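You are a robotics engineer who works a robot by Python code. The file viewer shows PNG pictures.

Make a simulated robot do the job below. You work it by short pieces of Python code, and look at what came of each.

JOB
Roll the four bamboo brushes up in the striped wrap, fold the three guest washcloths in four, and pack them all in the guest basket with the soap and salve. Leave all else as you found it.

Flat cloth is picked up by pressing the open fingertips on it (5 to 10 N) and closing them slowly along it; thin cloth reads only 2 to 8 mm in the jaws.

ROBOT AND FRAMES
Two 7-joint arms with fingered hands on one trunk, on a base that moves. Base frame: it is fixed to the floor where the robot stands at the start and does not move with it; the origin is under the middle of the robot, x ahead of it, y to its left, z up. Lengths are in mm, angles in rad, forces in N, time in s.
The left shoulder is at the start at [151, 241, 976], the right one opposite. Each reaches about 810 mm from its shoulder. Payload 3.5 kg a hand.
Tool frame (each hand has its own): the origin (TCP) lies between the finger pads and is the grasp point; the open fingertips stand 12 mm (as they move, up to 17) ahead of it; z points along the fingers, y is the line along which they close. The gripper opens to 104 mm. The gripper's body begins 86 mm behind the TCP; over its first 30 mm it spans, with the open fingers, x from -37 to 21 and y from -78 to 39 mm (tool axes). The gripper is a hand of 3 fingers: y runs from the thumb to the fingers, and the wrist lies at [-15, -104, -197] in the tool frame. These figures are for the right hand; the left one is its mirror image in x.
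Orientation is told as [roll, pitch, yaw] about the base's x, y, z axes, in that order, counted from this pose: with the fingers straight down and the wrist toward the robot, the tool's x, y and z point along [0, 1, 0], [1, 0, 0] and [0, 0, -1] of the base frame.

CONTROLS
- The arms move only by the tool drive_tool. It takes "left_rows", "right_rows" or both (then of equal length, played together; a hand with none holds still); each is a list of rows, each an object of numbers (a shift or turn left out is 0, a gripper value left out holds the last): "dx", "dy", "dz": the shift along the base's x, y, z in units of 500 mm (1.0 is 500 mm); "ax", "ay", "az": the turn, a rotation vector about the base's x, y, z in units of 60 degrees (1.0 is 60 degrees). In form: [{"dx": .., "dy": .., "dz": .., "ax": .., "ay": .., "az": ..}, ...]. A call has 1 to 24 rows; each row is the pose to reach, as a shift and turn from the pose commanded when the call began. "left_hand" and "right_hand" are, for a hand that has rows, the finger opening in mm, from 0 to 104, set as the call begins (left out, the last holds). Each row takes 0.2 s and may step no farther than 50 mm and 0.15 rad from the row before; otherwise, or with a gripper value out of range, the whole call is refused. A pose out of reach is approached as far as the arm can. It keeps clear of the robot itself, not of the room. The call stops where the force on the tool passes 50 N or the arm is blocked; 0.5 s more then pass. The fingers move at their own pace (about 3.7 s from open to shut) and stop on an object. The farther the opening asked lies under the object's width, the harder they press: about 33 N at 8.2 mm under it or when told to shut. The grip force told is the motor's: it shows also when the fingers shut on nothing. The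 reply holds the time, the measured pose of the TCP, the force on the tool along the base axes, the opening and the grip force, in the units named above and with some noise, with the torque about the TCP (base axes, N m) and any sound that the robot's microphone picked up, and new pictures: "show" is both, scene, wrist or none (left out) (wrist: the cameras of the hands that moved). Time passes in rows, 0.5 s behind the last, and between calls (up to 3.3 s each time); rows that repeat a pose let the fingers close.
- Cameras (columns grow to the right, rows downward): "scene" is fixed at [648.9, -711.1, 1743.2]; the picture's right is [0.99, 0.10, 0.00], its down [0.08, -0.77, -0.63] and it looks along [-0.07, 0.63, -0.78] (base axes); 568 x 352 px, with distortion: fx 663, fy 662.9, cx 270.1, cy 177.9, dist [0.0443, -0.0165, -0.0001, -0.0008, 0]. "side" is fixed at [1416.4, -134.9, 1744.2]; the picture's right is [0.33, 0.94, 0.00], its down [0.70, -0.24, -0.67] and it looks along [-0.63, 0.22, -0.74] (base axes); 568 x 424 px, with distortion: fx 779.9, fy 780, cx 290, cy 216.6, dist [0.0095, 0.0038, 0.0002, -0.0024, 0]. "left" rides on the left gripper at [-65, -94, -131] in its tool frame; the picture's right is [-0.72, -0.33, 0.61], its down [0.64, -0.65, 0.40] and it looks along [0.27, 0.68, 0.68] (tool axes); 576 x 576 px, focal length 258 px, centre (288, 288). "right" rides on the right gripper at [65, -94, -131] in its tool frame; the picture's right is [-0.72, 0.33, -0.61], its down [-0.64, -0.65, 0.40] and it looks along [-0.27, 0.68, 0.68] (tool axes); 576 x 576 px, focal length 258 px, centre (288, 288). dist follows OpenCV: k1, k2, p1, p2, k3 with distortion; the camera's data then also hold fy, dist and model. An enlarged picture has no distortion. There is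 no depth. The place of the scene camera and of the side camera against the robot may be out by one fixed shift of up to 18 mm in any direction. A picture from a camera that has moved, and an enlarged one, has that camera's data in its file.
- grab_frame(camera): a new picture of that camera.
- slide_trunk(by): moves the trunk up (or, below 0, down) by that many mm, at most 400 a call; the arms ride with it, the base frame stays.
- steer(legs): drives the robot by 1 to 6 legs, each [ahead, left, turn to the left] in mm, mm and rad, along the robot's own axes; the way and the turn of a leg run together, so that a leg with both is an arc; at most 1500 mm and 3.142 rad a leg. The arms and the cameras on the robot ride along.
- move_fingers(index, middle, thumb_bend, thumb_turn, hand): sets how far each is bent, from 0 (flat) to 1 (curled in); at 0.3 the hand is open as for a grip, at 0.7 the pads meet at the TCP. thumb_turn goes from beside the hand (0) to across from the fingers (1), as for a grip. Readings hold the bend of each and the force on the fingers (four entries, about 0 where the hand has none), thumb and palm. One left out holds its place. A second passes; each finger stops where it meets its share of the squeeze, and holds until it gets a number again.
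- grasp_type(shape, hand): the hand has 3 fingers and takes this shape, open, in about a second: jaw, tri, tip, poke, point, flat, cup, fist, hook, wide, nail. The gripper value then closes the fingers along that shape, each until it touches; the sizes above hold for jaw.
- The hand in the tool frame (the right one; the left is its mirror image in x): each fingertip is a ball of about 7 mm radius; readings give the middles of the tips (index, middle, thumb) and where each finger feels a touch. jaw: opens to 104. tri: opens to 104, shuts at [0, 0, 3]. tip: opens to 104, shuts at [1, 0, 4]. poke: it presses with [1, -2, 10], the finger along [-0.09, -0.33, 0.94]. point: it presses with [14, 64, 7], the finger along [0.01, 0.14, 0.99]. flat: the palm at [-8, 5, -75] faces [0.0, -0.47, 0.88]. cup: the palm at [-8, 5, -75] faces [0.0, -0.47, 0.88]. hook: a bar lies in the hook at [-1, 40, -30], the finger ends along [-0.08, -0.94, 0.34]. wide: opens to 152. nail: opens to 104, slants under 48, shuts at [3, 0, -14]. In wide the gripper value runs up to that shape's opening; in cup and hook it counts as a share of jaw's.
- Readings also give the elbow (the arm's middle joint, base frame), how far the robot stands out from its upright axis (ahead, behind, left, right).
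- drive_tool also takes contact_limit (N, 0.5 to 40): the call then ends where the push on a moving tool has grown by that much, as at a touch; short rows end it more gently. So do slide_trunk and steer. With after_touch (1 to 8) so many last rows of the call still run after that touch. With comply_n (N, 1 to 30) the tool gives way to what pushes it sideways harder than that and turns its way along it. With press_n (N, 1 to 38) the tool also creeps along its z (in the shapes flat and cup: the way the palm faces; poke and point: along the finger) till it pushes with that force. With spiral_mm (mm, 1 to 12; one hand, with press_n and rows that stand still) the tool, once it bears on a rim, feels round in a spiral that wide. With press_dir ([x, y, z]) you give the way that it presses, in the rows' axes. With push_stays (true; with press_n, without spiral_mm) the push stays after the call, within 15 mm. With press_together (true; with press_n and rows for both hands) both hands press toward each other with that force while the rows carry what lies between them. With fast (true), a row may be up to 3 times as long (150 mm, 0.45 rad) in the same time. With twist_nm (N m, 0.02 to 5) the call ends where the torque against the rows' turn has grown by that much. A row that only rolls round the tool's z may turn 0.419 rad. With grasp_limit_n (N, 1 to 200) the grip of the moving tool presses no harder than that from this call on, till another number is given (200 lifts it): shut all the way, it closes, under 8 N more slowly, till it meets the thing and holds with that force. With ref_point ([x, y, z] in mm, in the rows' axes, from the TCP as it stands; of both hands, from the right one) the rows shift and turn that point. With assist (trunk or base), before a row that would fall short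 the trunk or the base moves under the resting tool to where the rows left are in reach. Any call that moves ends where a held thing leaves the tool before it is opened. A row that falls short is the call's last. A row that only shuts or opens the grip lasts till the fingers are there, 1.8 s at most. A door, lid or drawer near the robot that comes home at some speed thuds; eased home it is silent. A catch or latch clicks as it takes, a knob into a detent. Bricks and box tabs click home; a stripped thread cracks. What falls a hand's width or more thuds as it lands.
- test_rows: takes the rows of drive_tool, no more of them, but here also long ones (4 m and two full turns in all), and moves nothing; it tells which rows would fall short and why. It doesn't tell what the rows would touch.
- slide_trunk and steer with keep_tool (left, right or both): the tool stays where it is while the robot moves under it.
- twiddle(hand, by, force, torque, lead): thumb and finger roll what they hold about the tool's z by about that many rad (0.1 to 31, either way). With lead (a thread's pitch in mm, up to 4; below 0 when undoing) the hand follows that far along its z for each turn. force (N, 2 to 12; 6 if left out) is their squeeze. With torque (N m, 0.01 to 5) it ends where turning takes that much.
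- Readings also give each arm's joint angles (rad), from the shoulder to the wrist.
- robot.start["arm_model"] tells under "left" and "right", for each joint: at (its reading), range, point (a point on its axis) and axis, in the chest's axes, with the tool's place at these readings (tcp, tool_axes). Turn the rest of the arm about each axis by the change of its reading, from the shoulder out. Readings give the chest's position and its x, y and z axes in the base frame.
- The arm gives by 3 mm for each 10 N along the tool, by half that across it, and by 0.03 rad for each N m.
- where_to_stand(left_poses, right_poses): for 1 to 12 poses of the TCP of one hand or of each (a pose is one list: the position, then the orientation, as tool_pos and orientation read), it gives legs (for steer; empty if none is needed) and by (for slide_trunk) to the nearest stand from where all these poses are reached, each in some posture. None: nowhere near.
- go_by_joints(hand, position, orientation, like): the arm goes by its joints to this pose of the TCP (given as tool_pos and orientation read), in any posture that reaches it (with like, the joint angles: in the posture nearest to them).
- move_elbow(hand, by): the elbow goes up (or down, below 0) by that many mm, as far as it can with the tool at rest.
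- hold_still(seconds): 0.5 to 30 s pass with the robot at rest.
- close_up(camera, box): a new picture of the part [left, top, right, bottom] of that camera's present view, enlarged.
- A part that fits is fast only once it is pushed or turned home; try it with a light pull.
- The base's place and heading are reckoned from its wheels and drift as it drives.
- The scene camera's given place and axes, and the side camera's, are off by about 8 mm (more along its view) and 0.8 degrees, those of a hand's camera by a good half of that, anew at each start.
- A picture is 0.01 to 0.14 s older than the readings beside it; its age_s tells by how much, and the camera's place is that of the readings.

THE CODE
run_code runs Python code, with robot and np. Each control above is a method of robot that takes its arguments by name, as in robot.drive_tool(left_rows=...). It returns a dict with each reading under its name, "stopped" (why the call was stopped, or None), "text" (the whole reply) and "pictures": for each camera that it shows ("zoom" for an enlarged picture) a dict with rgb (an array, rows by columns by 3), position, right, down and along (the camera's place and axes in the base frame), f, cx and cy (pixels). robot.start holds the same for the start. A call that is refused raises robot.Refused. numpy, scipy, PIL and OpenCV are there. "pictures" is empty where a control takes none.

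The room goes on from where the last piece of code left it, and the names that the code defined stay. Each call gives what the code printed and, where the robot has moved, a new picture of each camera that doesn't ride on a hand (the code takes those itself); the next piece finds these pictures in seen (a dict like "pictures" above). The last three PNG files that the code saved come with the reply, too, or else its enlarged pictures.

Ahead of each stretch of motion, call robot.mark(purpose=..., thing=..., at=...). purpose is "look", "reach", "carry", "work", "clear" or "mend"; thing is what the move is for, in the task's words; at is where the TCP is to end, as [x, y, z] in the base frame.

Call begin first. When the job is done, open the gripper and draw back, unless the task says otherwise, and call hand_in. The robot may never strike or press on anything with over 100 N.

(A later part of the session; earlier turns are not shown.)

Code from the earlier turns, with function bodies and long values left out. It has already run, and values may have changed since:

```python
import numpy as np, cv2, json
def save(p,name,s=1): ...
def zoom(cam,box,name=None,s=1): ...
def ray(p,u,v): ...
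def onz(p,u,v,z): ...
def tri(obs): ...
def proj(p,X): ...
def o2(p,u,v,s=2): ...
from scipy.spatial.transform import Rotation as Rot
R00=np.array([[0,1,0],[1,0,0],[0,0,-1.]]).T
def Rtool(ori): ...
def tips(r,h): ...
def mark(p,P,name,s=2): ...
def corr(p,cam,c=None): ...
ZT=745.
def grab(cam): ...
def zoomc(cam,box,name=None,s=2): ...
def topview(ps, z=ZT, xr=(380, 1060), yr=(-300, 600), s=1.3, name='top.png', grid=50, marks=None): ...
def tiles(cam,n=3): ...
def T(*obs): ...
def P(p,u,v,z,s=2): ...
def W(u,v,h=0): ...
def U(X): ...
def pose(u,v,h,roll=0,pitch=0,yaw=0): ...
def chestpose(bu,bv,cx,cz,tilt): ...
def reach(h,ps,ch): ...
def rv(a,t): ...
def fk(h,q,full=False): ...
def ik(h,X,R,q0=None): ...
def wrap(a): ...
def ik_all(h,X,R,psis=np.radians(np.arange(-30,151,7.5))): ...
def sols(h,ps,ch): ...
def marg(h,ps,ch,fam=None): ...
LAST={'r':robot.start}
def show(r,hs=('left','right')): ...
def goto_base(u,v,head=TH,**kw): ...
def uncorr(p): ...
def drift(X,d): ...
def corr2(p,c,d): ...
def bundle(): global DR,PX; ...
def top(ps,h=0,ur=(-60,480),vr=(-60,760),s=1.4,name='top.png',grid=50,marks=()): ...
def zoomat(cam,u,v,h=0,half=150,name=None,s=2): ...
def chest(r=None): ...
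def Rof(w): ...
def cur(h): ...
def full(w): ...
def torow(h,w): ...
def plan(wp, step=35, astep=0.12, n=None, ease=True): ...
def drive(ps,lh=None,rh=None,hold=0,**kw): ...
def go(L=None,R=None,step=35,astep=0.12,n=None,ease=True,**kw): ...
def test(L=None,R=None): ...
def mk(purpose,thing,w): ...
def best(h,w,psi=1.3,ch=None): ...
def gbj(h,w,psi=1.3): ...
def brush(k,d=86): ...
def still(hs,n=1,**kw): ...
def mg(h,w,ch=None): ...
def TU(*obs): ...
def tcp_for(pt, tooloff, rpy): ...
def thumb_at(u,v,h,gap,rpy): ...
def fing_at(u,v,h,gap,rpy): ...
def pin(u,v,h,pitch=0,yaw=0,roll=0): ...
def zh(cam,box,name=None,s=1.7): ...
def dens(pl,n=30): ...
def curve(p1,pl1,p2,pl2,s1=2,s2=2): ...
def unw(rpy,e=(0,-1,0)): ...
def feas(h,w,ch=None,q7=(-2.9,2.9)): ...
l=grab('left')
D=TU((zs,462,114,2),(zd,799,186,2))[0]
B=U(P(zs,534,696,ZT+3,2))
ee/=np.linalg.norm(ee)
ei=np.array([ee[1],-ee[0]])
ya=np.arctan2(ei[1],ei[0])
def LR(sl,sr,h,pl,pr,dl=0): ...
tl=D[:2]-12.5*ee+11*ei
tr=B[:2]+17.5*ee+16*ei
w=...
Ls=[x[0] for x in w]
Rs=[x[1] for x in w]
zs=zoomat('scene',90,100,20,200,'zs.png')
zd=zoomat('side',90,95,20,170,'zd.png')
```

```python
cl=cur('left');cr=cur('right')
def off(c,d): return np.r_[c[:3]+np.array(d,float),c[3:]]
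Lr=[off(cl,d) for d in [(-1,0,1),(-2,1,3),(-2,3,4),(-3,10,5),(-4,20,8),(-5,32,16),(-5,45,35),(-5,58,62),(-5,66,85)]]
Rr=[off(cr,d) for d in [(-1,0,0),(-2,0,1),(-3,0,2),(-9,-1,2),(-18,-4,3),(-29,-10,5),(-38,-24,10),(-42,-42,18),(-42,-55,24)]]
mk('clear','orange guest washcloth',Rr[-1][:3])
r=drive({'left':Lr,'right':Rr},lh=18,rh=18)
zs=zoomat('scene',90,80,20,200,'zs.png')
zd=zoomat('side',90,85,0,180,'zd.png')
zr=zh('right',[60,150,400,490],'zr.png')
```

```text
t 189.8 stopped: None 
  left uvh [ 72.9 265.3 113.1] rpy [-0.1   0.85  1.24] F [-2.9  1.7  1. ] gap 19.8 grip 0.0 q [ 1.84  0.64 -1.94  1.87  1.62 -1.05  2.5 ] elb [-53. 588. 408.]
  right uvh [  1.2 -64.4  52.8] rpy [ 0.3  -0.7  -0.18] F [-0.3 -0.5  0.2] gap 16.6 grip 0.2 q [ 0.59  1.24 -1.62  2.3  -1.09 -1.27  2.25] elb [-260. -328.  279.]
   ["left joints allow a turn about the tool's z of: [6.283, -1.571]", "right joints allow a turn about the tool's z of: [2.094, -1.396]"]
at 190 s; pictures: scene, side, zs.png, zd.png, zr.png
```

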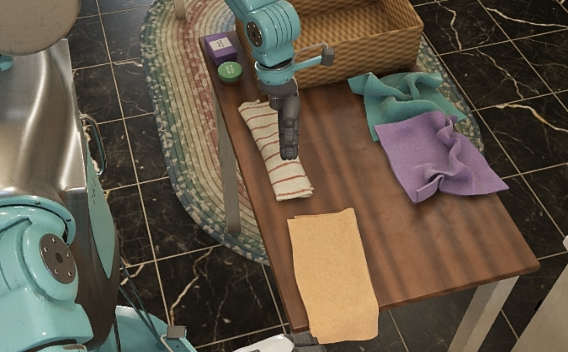

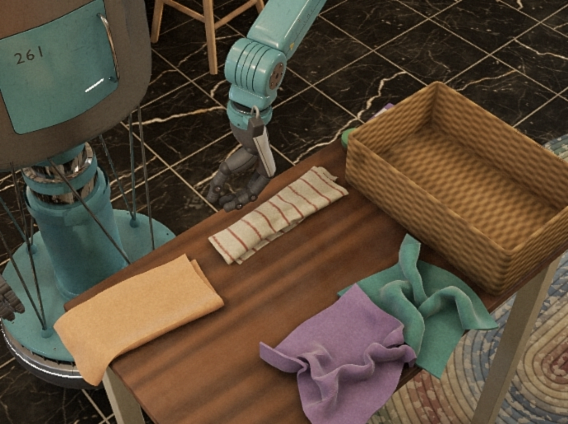

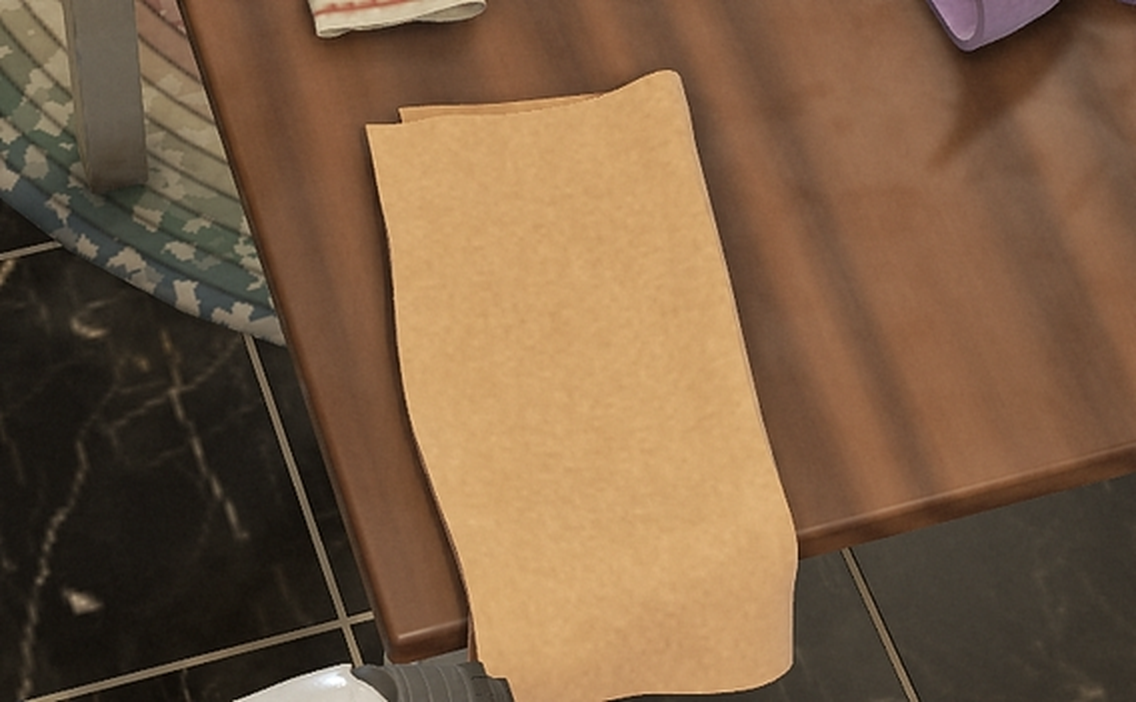

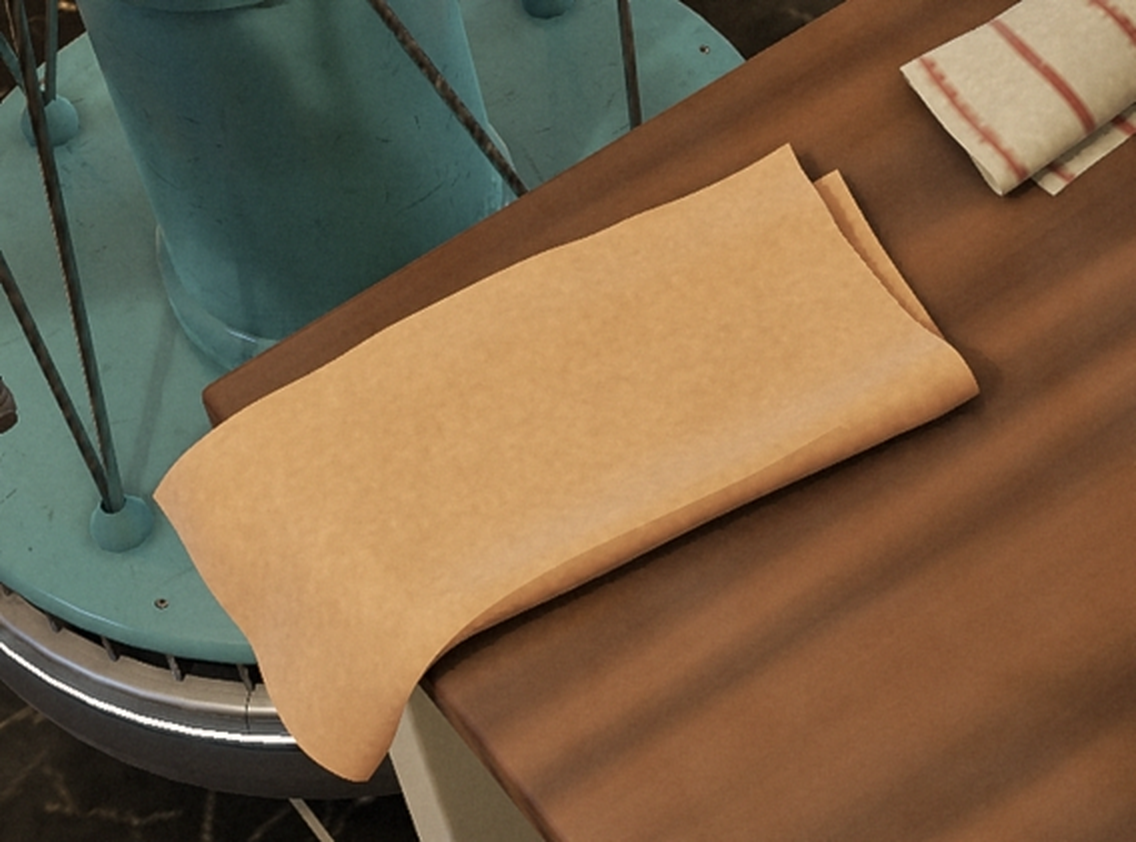

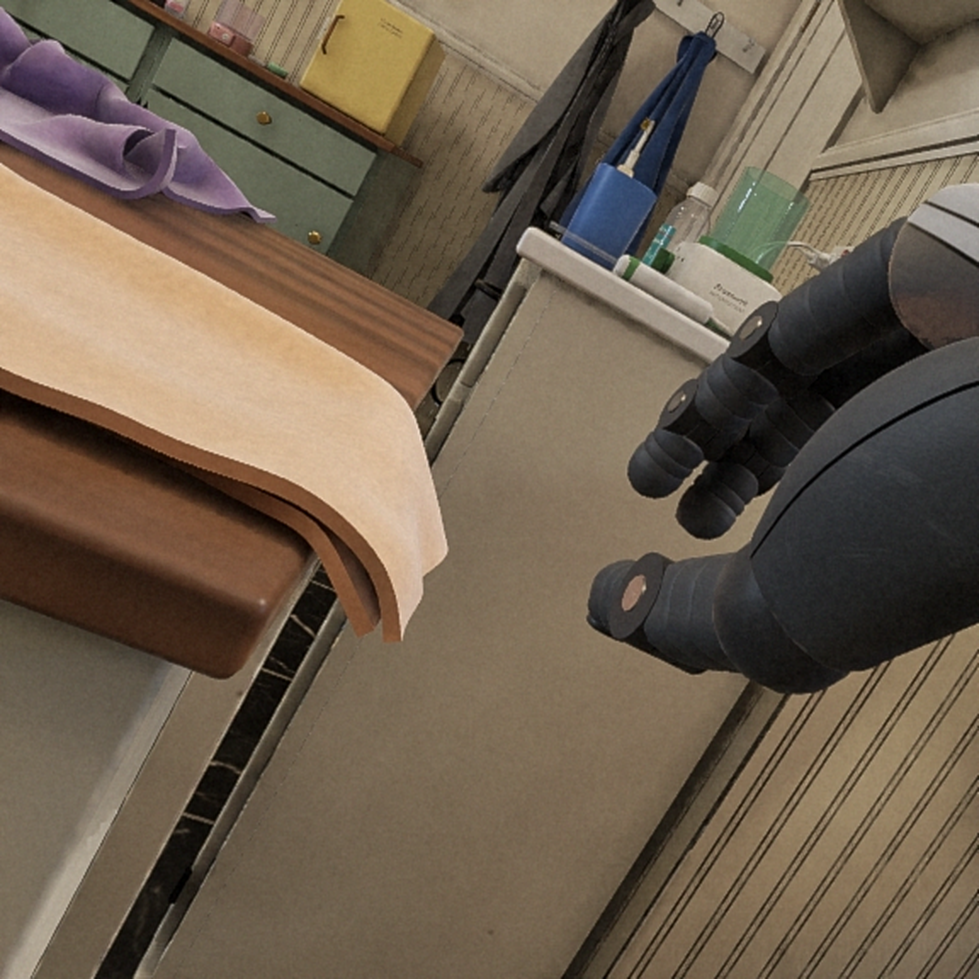

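```python
s=seen['scene'];l=grab('left');save(l,'l.png',1.6)
zs2=zoomat('scene',80,10,0,110,'zs2.png')
print('near top corner',TU((zd,154,497,2),(zr,400,641,1.7)))
for q in [(366,125),(400,108),(600,95)]: print(U(P(zs,*q,ZT+7,2)).round(1))
print('fold left',TU((zs,675,72,2),(zd,975,385,2)))
print('far right',TU((zs,793,665,2),(zd,365,780,2)))
print(curve(zd,[(154,497),(190,560),(230,620),(260,665),(275,710),(310,755),(365,780)],zr,[(400,641),(412,615),(422,595),(424,575),(445,558),(448,545)],2,1.7))
```

```text
near top corner (array([ 21.6, -27. ,  -9.7]), [1.0, 1.0])
[ 50.5 203.3   7. ]
[ 65.  207.3   7. ]
[139.6 192.5   7. ]
fold left (array([168.7, 188.9,  13.3]), [1.6, 1.6])
far right (array([137.7, -27. , -34.5]), [1.1, 1.1])
[[ 21.6 -27.   -9.7   2. ]
 [ 41.3 -28.5 -21.6   1.2]
 [ 63.4 -29.5 -29.5   0.3]
 [ 84.7 -30.7 -28.3   0. ]
 [104.7 -34.9 -24.    2.3]
 [121.9 -35.1 -29.4   0. ]
 [138.  -30.8 -32.6   9.2]]
at 190 s; pictures: l.png, zs2.png
```

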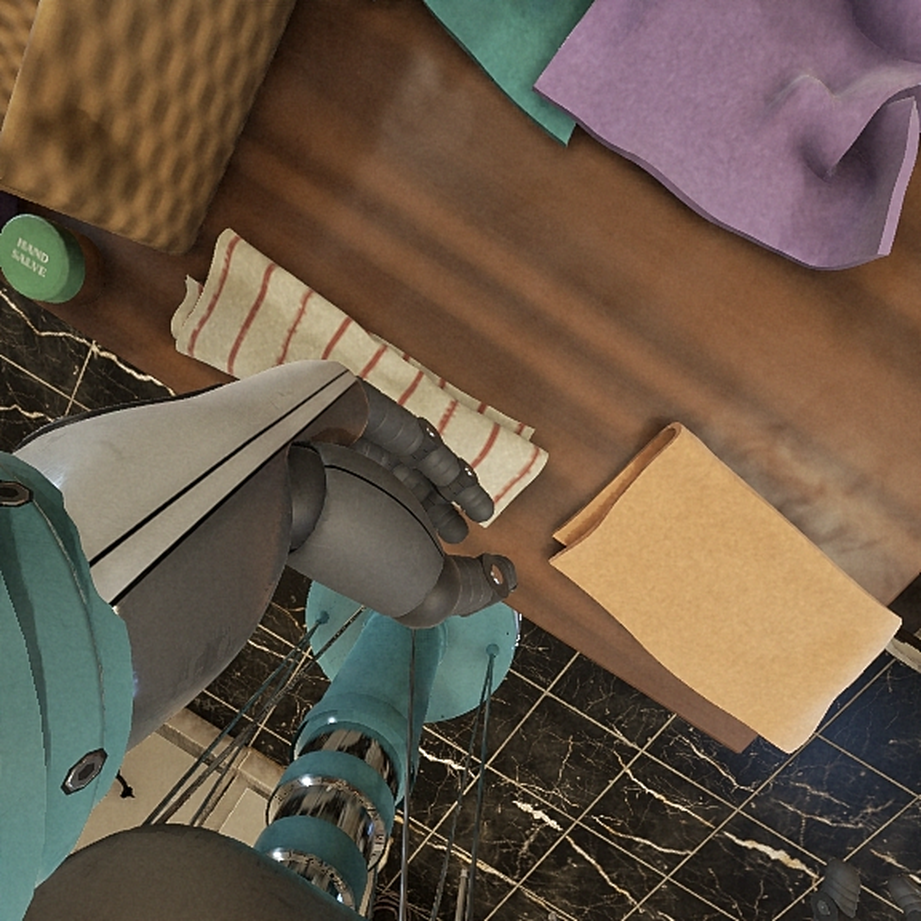

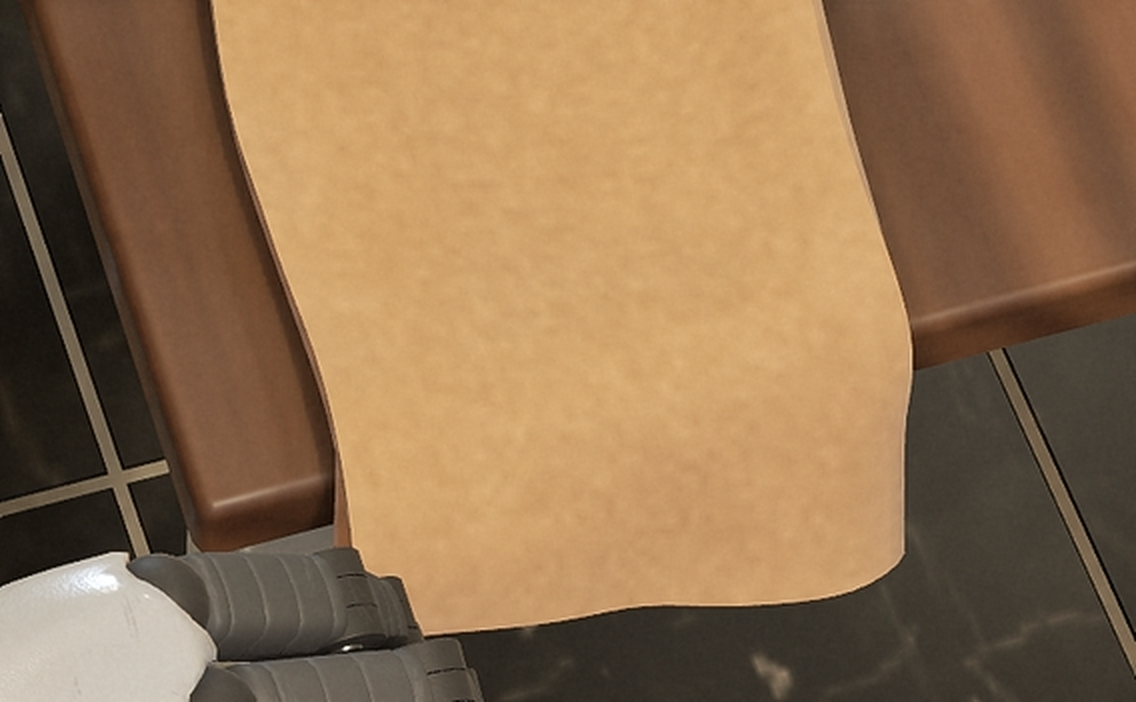

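```python
Y=1.39
for p in (-0.9,-1.1,-1.25):
    print(p,[feas('right',thumb_at(72,v,h,50,(0,p,Y))) for v,h in [(-45,-45),(-12,-45),(-20,-8)]])
for w in [(80,25,55,0,-0.7,Y),(90,75,90,0,-0.2,Y),(100,125,78,0,0.3,Y),(110,180,28,0,0.6,Y),(110,180,28,0,0.8,Y),(110,180,28,0,1.0,Y),(115,230,60,0,0.8,Y)]: print(w,feas('right',w))
zp=zoomat('side',330,330,10,220,'zd.png'); zq=zoomat('scene',330,330,10,220,'zs.png')
```

```text
-0.9 [(0.5, 45, array([ 0.54,  0.54, -0.36,  0.85,  2.25, -1.5 , -1.99])), (0.6, 45, array([ 0.51,  0.52, -0.4 ,  0.96,  2.26, -1.4 , -1.96])), (0.61, 45, array([ 0.46,  0.58, -0.33,  1.14,  2.25, -1.37, -1.83]))]
-1.1 [(0.19, 120, array([ 0.93,  0.48, -1.84,  0.26, -2.64, -1.81, -2.42])), (0.37, 128, array([ 1.03,  0.56, -2.05,  0.59, -2.49, -1.64, -2.56])), (0.42, 45, array([ 0.53,  0.53, -0.38,  0.89,  2.44, -1.54, -2.  ]))]
-1.25 [None, None, (0.27, 45, array([ 0.63,  0.46, -0.44,  0.6 ,  2.55, -1.74, -2.12]))]
(80, 25, 55, 0, -0.7, 1.39) (0.83, 45, array([ 0.45,  0.64, -0.33,  1.49,  2.01, -1.18, -1.48]))
(90, 75, 90, 0, -0.2, 1.39) (0.73, 53, array([ 0.81,  0.66, -0.68,  1.78,  1.45, -1.19, -0.73]))
(100, 125, 78, 0, 0.3, 1.39) (0.86, 90, array([ 1.54,  0.46, -1.58,  1.59,  1.46, -1.13, -0.27]))
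(110, 180, 28, 0, 0.6, 1.39) (0.42, 90, array([ 1.47,  0.02, -1.63,  1.08,  1.36, -1.34, -0.3 ]))
(110, 180, 28, 0, 0.8, 1.39) (0.22, 82, array([ 1.4 , -0.18, -1.53,  0.79,  1.19, -1.55, -0.39]))
(110, 180, 28, 0, 1.0, 1.39) None
(115, 230, 60, 0, 0.8, 1.39) None
at 190 s; pictures: zd.png, zs.png
```

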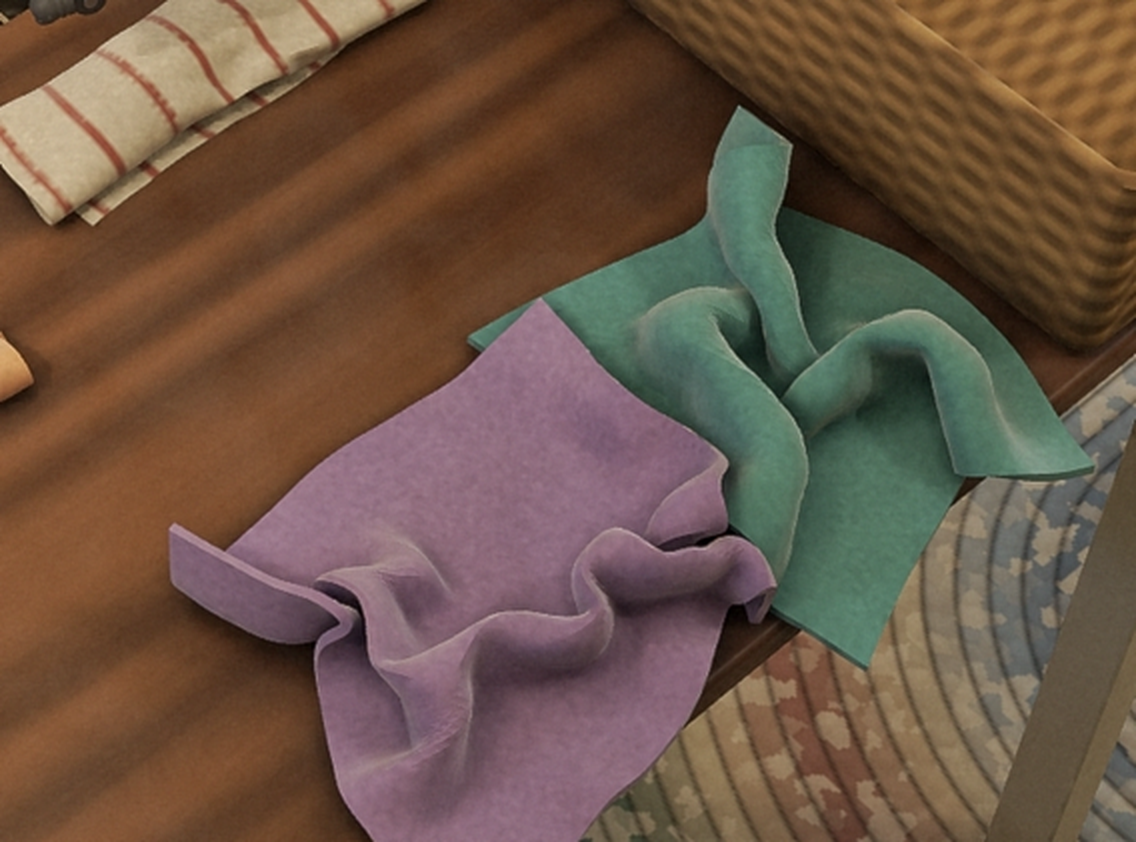

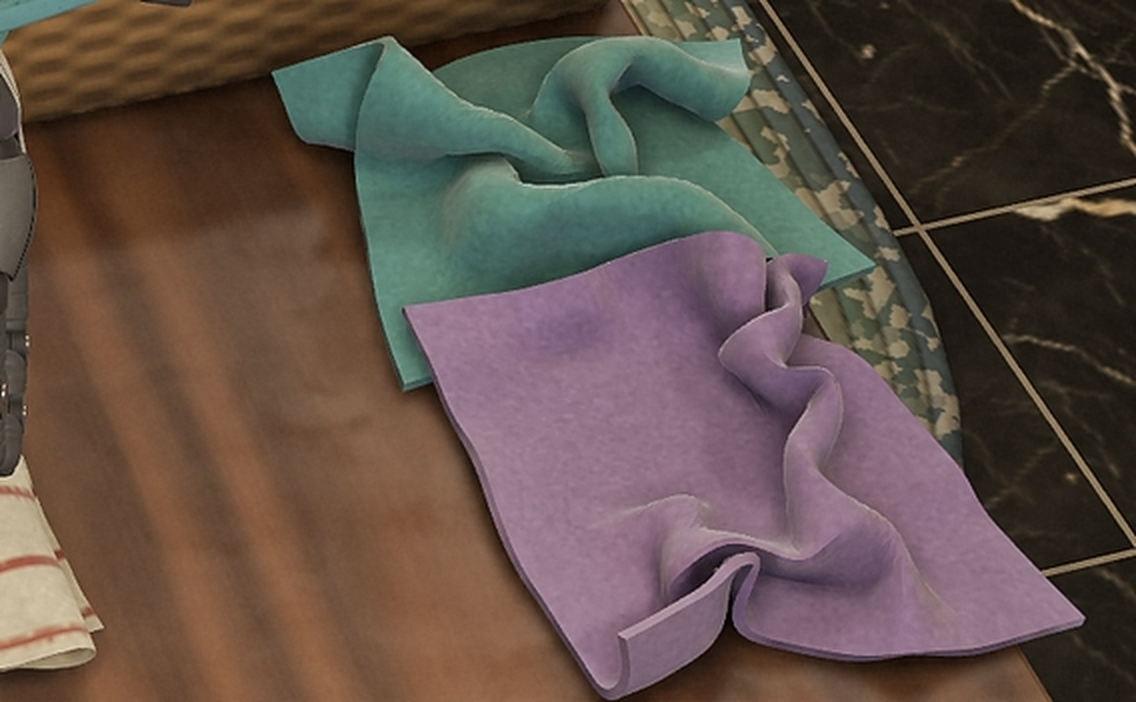

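```python
def track(h,rows,q0=None,ch=None,pr=True):
    q=np.array(LAST['r'][h+'_joint angles']) if q0 is None else np.array(q0); out=[]
    for w in rows:
        ps=[float(a) for a in W(*w[:3])]+[float(a) for a in Rot.from_matrix(Rof(w)@R00.T).as_euler('xyz')]
        ss=sols(h,ps,ch or chest())
        if not ss: print('none',np.round(w,1)); continue
        s=min(ss,key=lambda s:np.sum((s[1]-q)**2)-0.3*min(s[2],0.3)); d=np.abs(s[1]-q).max(); q=s[1]; out.append((round(np.degrees(s[0])),round(s[2],2),round(d,2),q.round(2)))
    if pr:
        for o in out: print(o)
    return out
pre=thumb_at(70,-58,-42,50,(0,-0.92,Y)); print(pre)
Rs=[(30,-80,52,0.1,-0.25,0.15),(58,-85,30,0,-0.25,0.85),tuple(pre)]
ps=plan({'right':Rs},30,0.135)['right']; track('right',ps);
```

```text
[ 73.21 -40.45 -14.11   0.    -0.92   1.39]
(105, np.float64(0.16), np.float64(0.17), array([ 0.64,  1.29, -1.59,  2.35, -0.91, -1.18,  2.17]))
(105, np.float64(0.12), np.float64(0.22), array([ 0.8 ,  1.34, -1.64,  2.39, -0.7 , -1.08,  2.08]))
(105, np.float64(0.11), np.float64(0.23), array([ 1.03,  1.37, -1.77,  2.4 , -0.47, -0.97,  1.96]))
(105, np.float64(0.13), np.float64(0.23), array([ 1.26,  1.38, -1.91,  2.38, -0.26, -0.87,  1.83]))
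(105, np.float64(0.16), np.float64(0.13), array([ 1.39,  1.39, -1.98,  2.35, -0.14, -0.77,  1.7 ]))
(105, np.float64(0.21), np.float64(0.12), array([ 1.41,  1.4 , -1.97,  2.3 , -0.1 , -0.65,  1.59]))
(105, np.float64(0.28), np.float64(0.16), array([ 1.41,  1.41, -1.95,  2.24, -0.03, -0.49,  1.44]))
(105, np.float64(0.36), np.float64(0.23), array([ 1.4 ,  1.4 , -1.92,  2.15,  0.11, -0.32,  1.21]))
(105, np.float64(0.45), np.float64(0.5), array([ 1.39,  1.38, -1.89,  2.06,  0.52, -0.17,  0.71]))
(105, np.float64(0.54), np.float64(1.16), array([ 1.38,  1.35, -1.86,  1.97,  1.61, -0.13, -0.45]))
(98, np.float64(0.63), np.float64(0.51), array([ 0.95,  1.32, -1.35,  1.88,  1.98, -0.31, -0.94]))
(98, np.float64(0.54), np.float64(0.41), array([ 0.96,  1.28, -1.36,  1.79,  2.32, -0.39, -1.34]))
(98, np.float64(0.27), np.float64(0.33), array([ 0.94,  1.23, -1.35,  1.68,  2.59, -0.5 , -1.67]))
(98, np.float64(0.08), np.float64(0.25), array([ 0.91,  1.17, -1.35,  1.55,  2.79, -0.65, -1.92]))
(90, np.float64(0.11), np.float64(0.24), array([ 0.73,  1.07, -1.11,  1.4 ,  2.75, -0.85, -1.98]))
(82, np.float64(0.15), np.float64(0.2), array([ 0.65,  0.94, -0.95,  1.22,  2.72, -1.05, -2.03]))
(75, np.float64(0.18), np.float64(0.2), array([ 0.63,  0.81, -0.84,  1.03,  2.68, -1.26, -2.08]))
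(68, np.float64(0.23), np.float64(0.22), array([ 0.65,  0.67, -0.76,  0.8 ,  2.63, -1.46, -2.13]))
at 190 s; pictures: none, as the robot has not moved
```

```python
pre=thumb_at(70,-58,-42,50,(0,-0.9,Y))
Rs=[(35,-80,52,0.05,-0.1,0.1),(62,-85,32,0,0.0,0.95),(68,-70,8,0,-0.4,1.39),tuple(pre)]
Ls=[(90,300,150,-0.2,0.6,0.9),(110,350,170,-0.3,0.25,0.45),(125,385,170,-0.35,0.0,0.15),(135,400,165,-0.4,-0.15,0)]
ps=plan({'left':Ls,'right':Rs},30,0.14); o=track('right',ps['right'],pr=False); print(len(o),max(x[2] for x in o),[x[3][5] for x in o])
mk('reach','orange guest washcloth',pre[:3])
r=drive(ps,rh=50,lh=50)
zr=zh('right',[100,130,460,490],'zr.png')
zs2=zoomat('scene',80,10,0,130,'zs2.png')
zd=zoomat('side',80,10,0,130,'zd.png')
```

```text
24 0.42 [np.float64(-1.23), np.float64(-1.19), np.float64(-1.14), np.float64(-1.07), np.float64(-1.0), np.float64(-0.93), np.float64(-0.86), np.float64(-0.77), np.float64(-0.67), np.float64(-0.56), np.float64(-0.48), np.float64(-0.43), np.float64(-0.43), np.float64(-0.45), np.float64(-0.47), np.float64(-0.53), np.float64(-0.64), np.float64(-0.75), np.float64(-0.84), np.float64(-0.94), np.float64(-1.05), np.float64(-1.17), np.float64(-1.3), np.float64(-1.43)]
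t 195.3 stopped: None 
  left uvh [135.5 399.7 164.5] rpy [-0.4  -0.15 -0.  ] F [-1.7  1.7 -0.5] gap 49.3 grip 0.0 q [ 1.98  1.15 -2.1   2.14  0.66 -0.61  1.62] elb [-164.  694.  413.]
  right uvh [ 73.2 -40.2 -14.8] rpy [ 0.01 -0.91  1.38] F [-0.4 -0.4 -1.5] gap 47.4 grip 0.0 q [ 0.65  0.69 -0.78  0.83  2.65 -1.43 -2.12] elb [-180. -228.  184.]
   ["left joints allow a turn about the tool's z of: [0.524, -2.793]", "right joints allow a turn about the tool's z of: [1.745, -1.047]"]
at 195 s; pictures: scene, side, zr.png, zs2.png, zd.png
```

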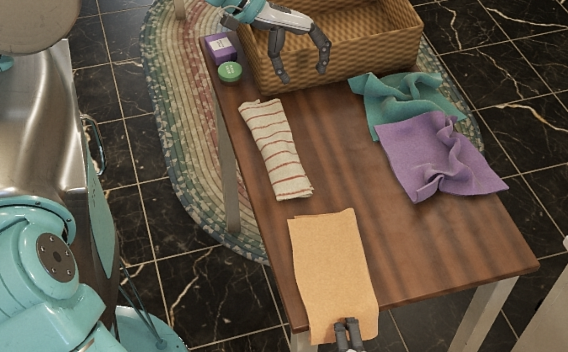

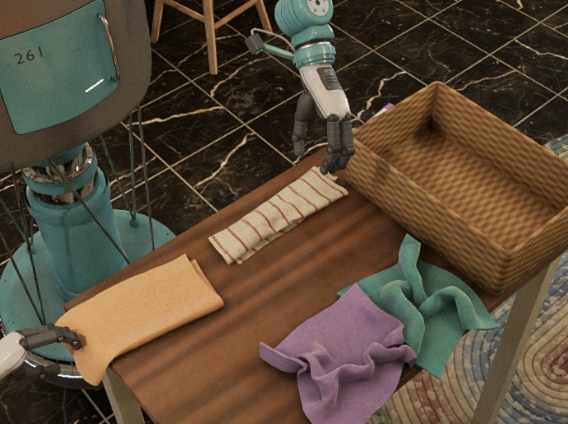

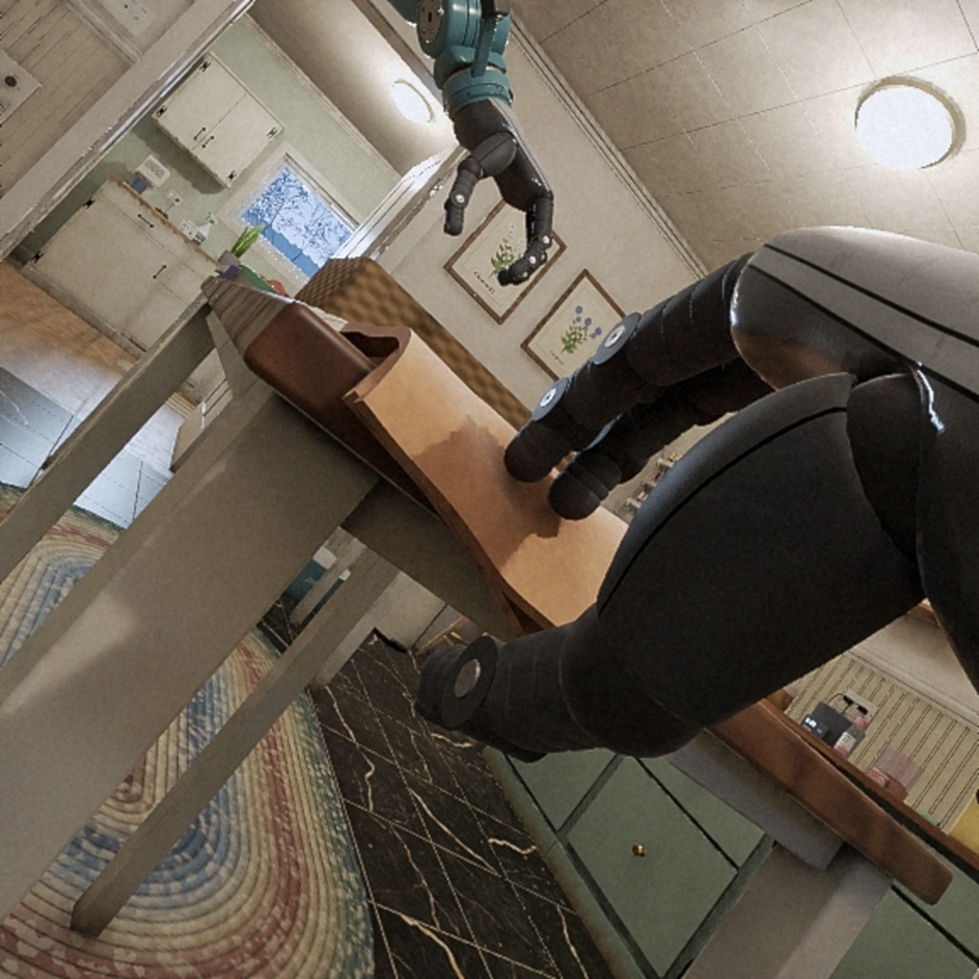

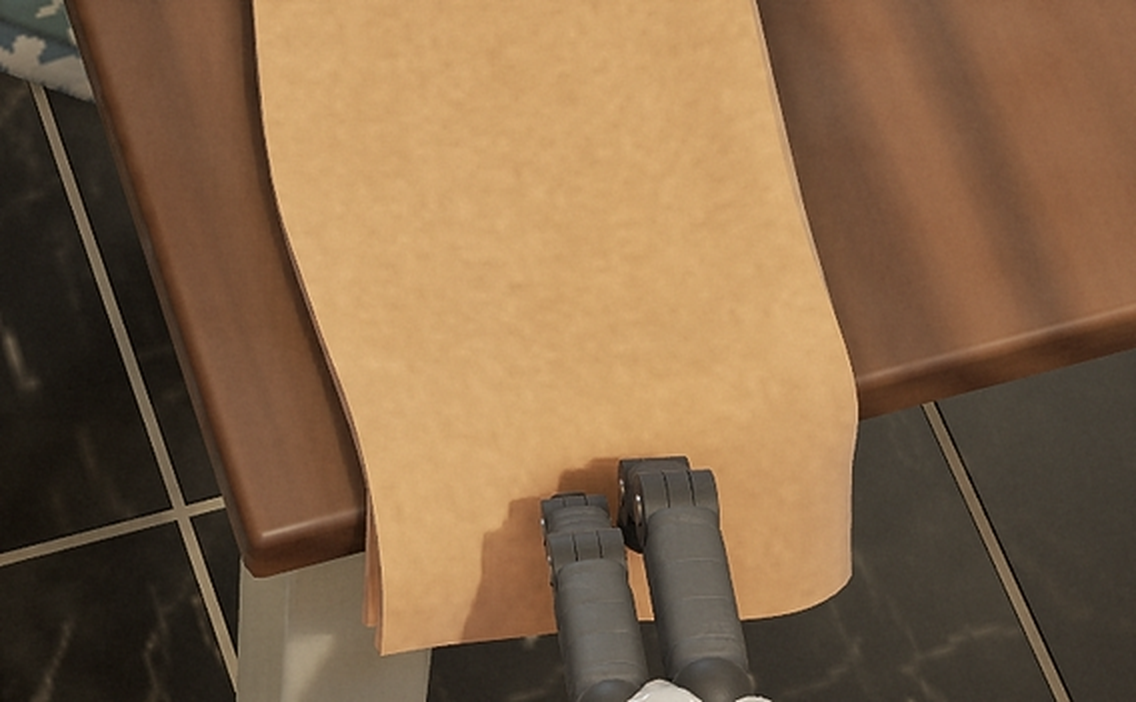

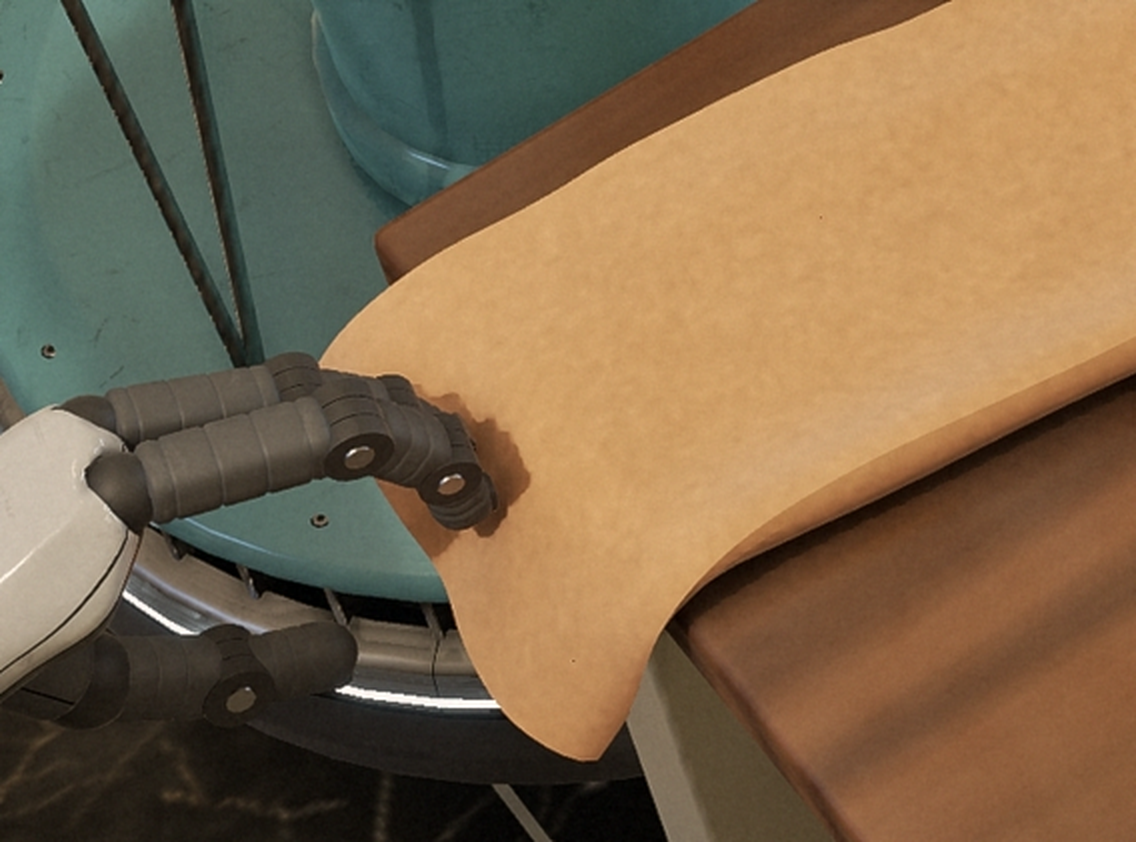

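```python
print(curve(zr,[(360,400),(400,450),(440,495),(475,540),(510,588),(550,620)],zs2,[(383,655),(450,645),(550,633),(645,622),(745,620),(800,608),(850,578)],1.7,2))
print(curve(zr,[(360,400),(400,450),(440,495),(475,540),(510,588),(550,620)],zd,[(322,362),(345,420),(380,482),(410,530),(440,572),(455,610),(465,660),(500,715),(550,750),(595,762)],1.7,2))
print([U(t).round(1) for t in tips(LAST['r'],'right')])
zz=zh('right',[200,240,360,400],'zr.png')
```

```text
[[ 22.9 -27.3 -10.9   1.5]
 [ 37.  -27.7 -13.9   0.1]
 [ 51.8 -28.7 -16.2   0.2]
 [ 66.5 -29.5 -19.4   0. ]
 [ 83.1 -30.  -23.4   0.1]
 [ 96.8 -33.5 -23.4   0. ]]
[[ 22.9 -24.4 -10.9   0.2]
 [ 37.1 -27.3 -13.9   0. ]
 [ 51.6 -28.7 -16.1   0.2]
 [ 66.6 -29.5 -19.4   0. ]
 [ 83.2 -30.1 -23.4   0.1]
 [ 96.2 -34.2 -23.3   0.1]]
[array([ 71.2, -16.9,   7. ]), array([ 89.1, -19.2,   6.7]), array([ 69.3, -58.4, -42.1])]
at 195 s; pictures: zr.png
```

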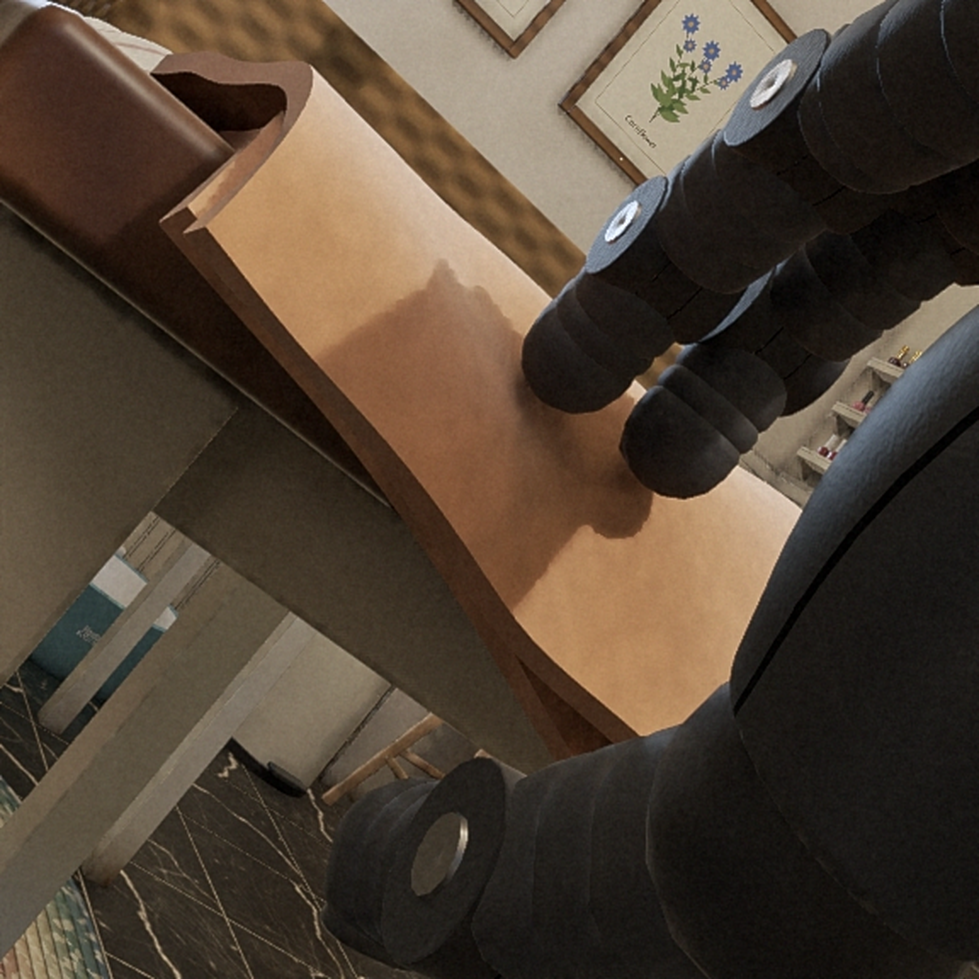

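```python
o=(0,-0.9,Y)
pts=[(69,-60,-44,53),(69,-60,-46,59),(69,-56,-47,65),(69,-48,-48,70),(70,-38,-48,75),(71,-26,-48,76),(72,-16,-47,76),(72,-11,-42,76)]
mk('reach','orange guest washcloth',thumb_at(72,-16,10,0,o)[:3])
r=drive({'right':[thumb_at(u,v,h,g,o) for u,v,h,g in pts]},rh=76)
path=[(-11,-33),(-11.5,-24),(-13.5,-15),(-15.5,-8),(-16.5,-2),(-17,2),(-17,5),(-17,7),(-17,8),(-16.5,9),(-16.5,9.5),(-16,10),(-16,10),(-16,10),(-16,10)]
rows=[thumb_at(72,v,h,max(4,76-5.6*(k+1)),o) for k,(v,h) in enumerate(path)]
r=drive({'right':rows},rh=0,grasp_limit_n=15)
zz=zh('right',[180,200,420,440],'zr.png')
zd=zoomat('side',80,10,0,130,'zd.png')
```

```text
t 197.3 stopped: None 
  right uvh [77.1 14.9 -4.2] rpy [-0.01 -0.89  1.39] F [-0.2 -0.7 -2.1] gap 78.7 grip 0.1 q [ 0.54  0.62 -0.59  1.07  2.44 -1.27 -1.98] elb [-198. -215.  164.]
   ["right joints allow a turn about the tool's z of: [1.571, -1.396]"]
t 200.7 stopped: None 
  right uvh [ 72.8 -12.   20.2] rpy [-0.01 -0.9   1.39] F [-0.2 -0.  -0.6] gap 0.0 grip 15.1 q [ 0.51  0.7  -0.54  1.14  2.46 -1.3  -1.93] elb [-208. -234.  174.]
   ["right joints allow a turn about the tool's z of: [1.571, -1.571]"]
at 201 s; pictures: scene, side, zr.png, zd.png
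```

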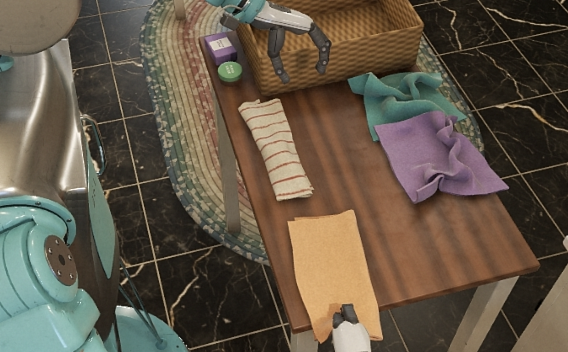

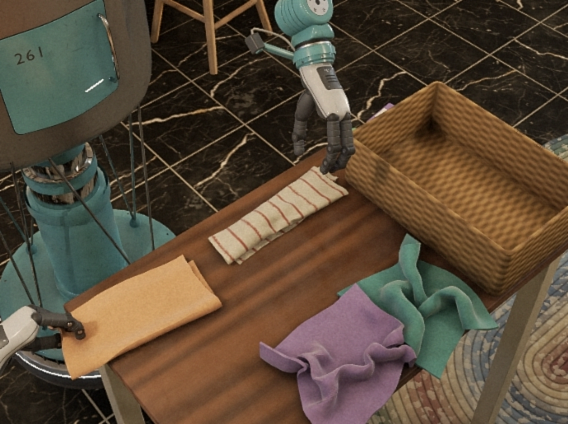

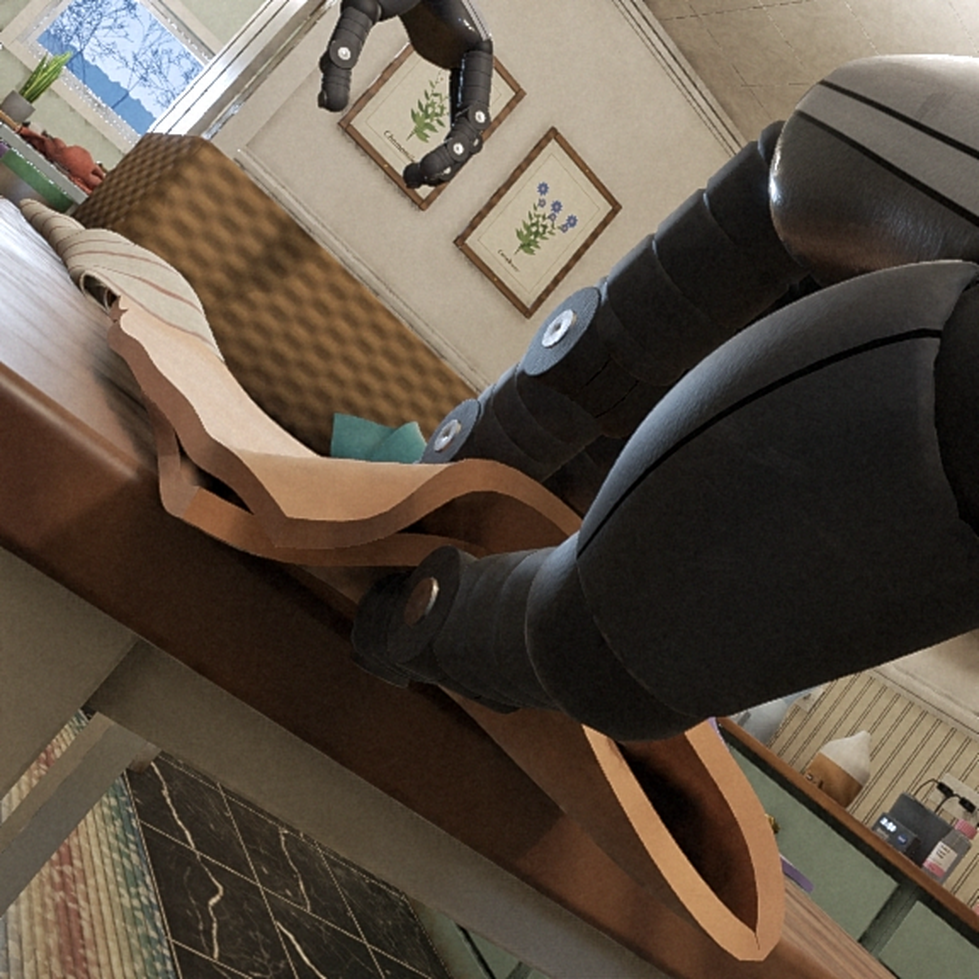

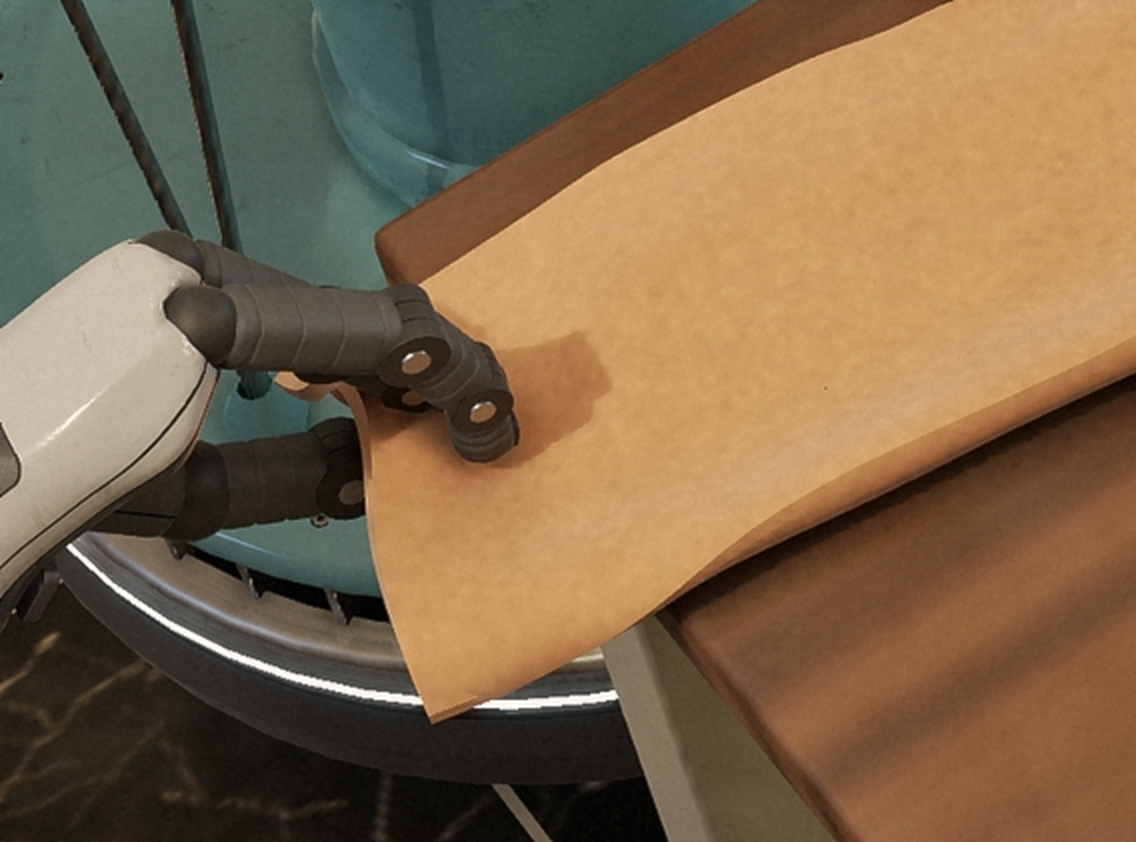

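```python
zs=zoomat('scene',90,120,10,160,'zs.png')
ax=np.array([0.122,0.993]); p0=np.array([73.,-11.])
def F2(t,h,p,y): q=p0+t*ax; return pin(q[0],q[1],h,p,y)
Rs=[F2(14,42,-0.75,1.40),F2(45,72,-0.45,1.42),F2(88,92,-0.08,1.44),F2(132,80,0.28,1.46),F2(168,54,0.52,1.47),F2(186,34,0.62,1.48)]
print([(lambda f:f and f[0])(feas('right',x)) for x in Rs]); test(R=Rs)
mk('work','orange guest washcloth',Rs[-1][:3])
r=go(R=Rs,step=18,astep=0.11)
zs=zoomat('scene',100,140,10,130,'zs.png')
zd=zoomat('side',100,140,10,130,'zd.png')
zz=zh('right',[130,180,450,500],'zr.png')
```

```text
[0.74, 0.83, 0.72, 0.87, 0.59, 0.44]
every row is in reach
right fingertips at the last pose, as now bent (base frame): [[646.0, -35.0, 775.0], [657.0, -33.0, 776.0], [653.0, -47.0, 785.0]]
t 204.7 stopped: None 
  right uvh [ 96.2 177.7  35.5] rpy [0.   0.62 1.48] F [0.7 0.1 0.9] gap 0.0 grip 14.9 q [ 1.38  0.04 -1.46  1.18  1.2  -1.48 -0.35] elb [-26. -34. 285.]
   ["right joints allow a turn about the tool's z of: [2.094, -0.524]"]
at 205 s; pictures: scene, side, zs.png, zd.png, zr.png
```

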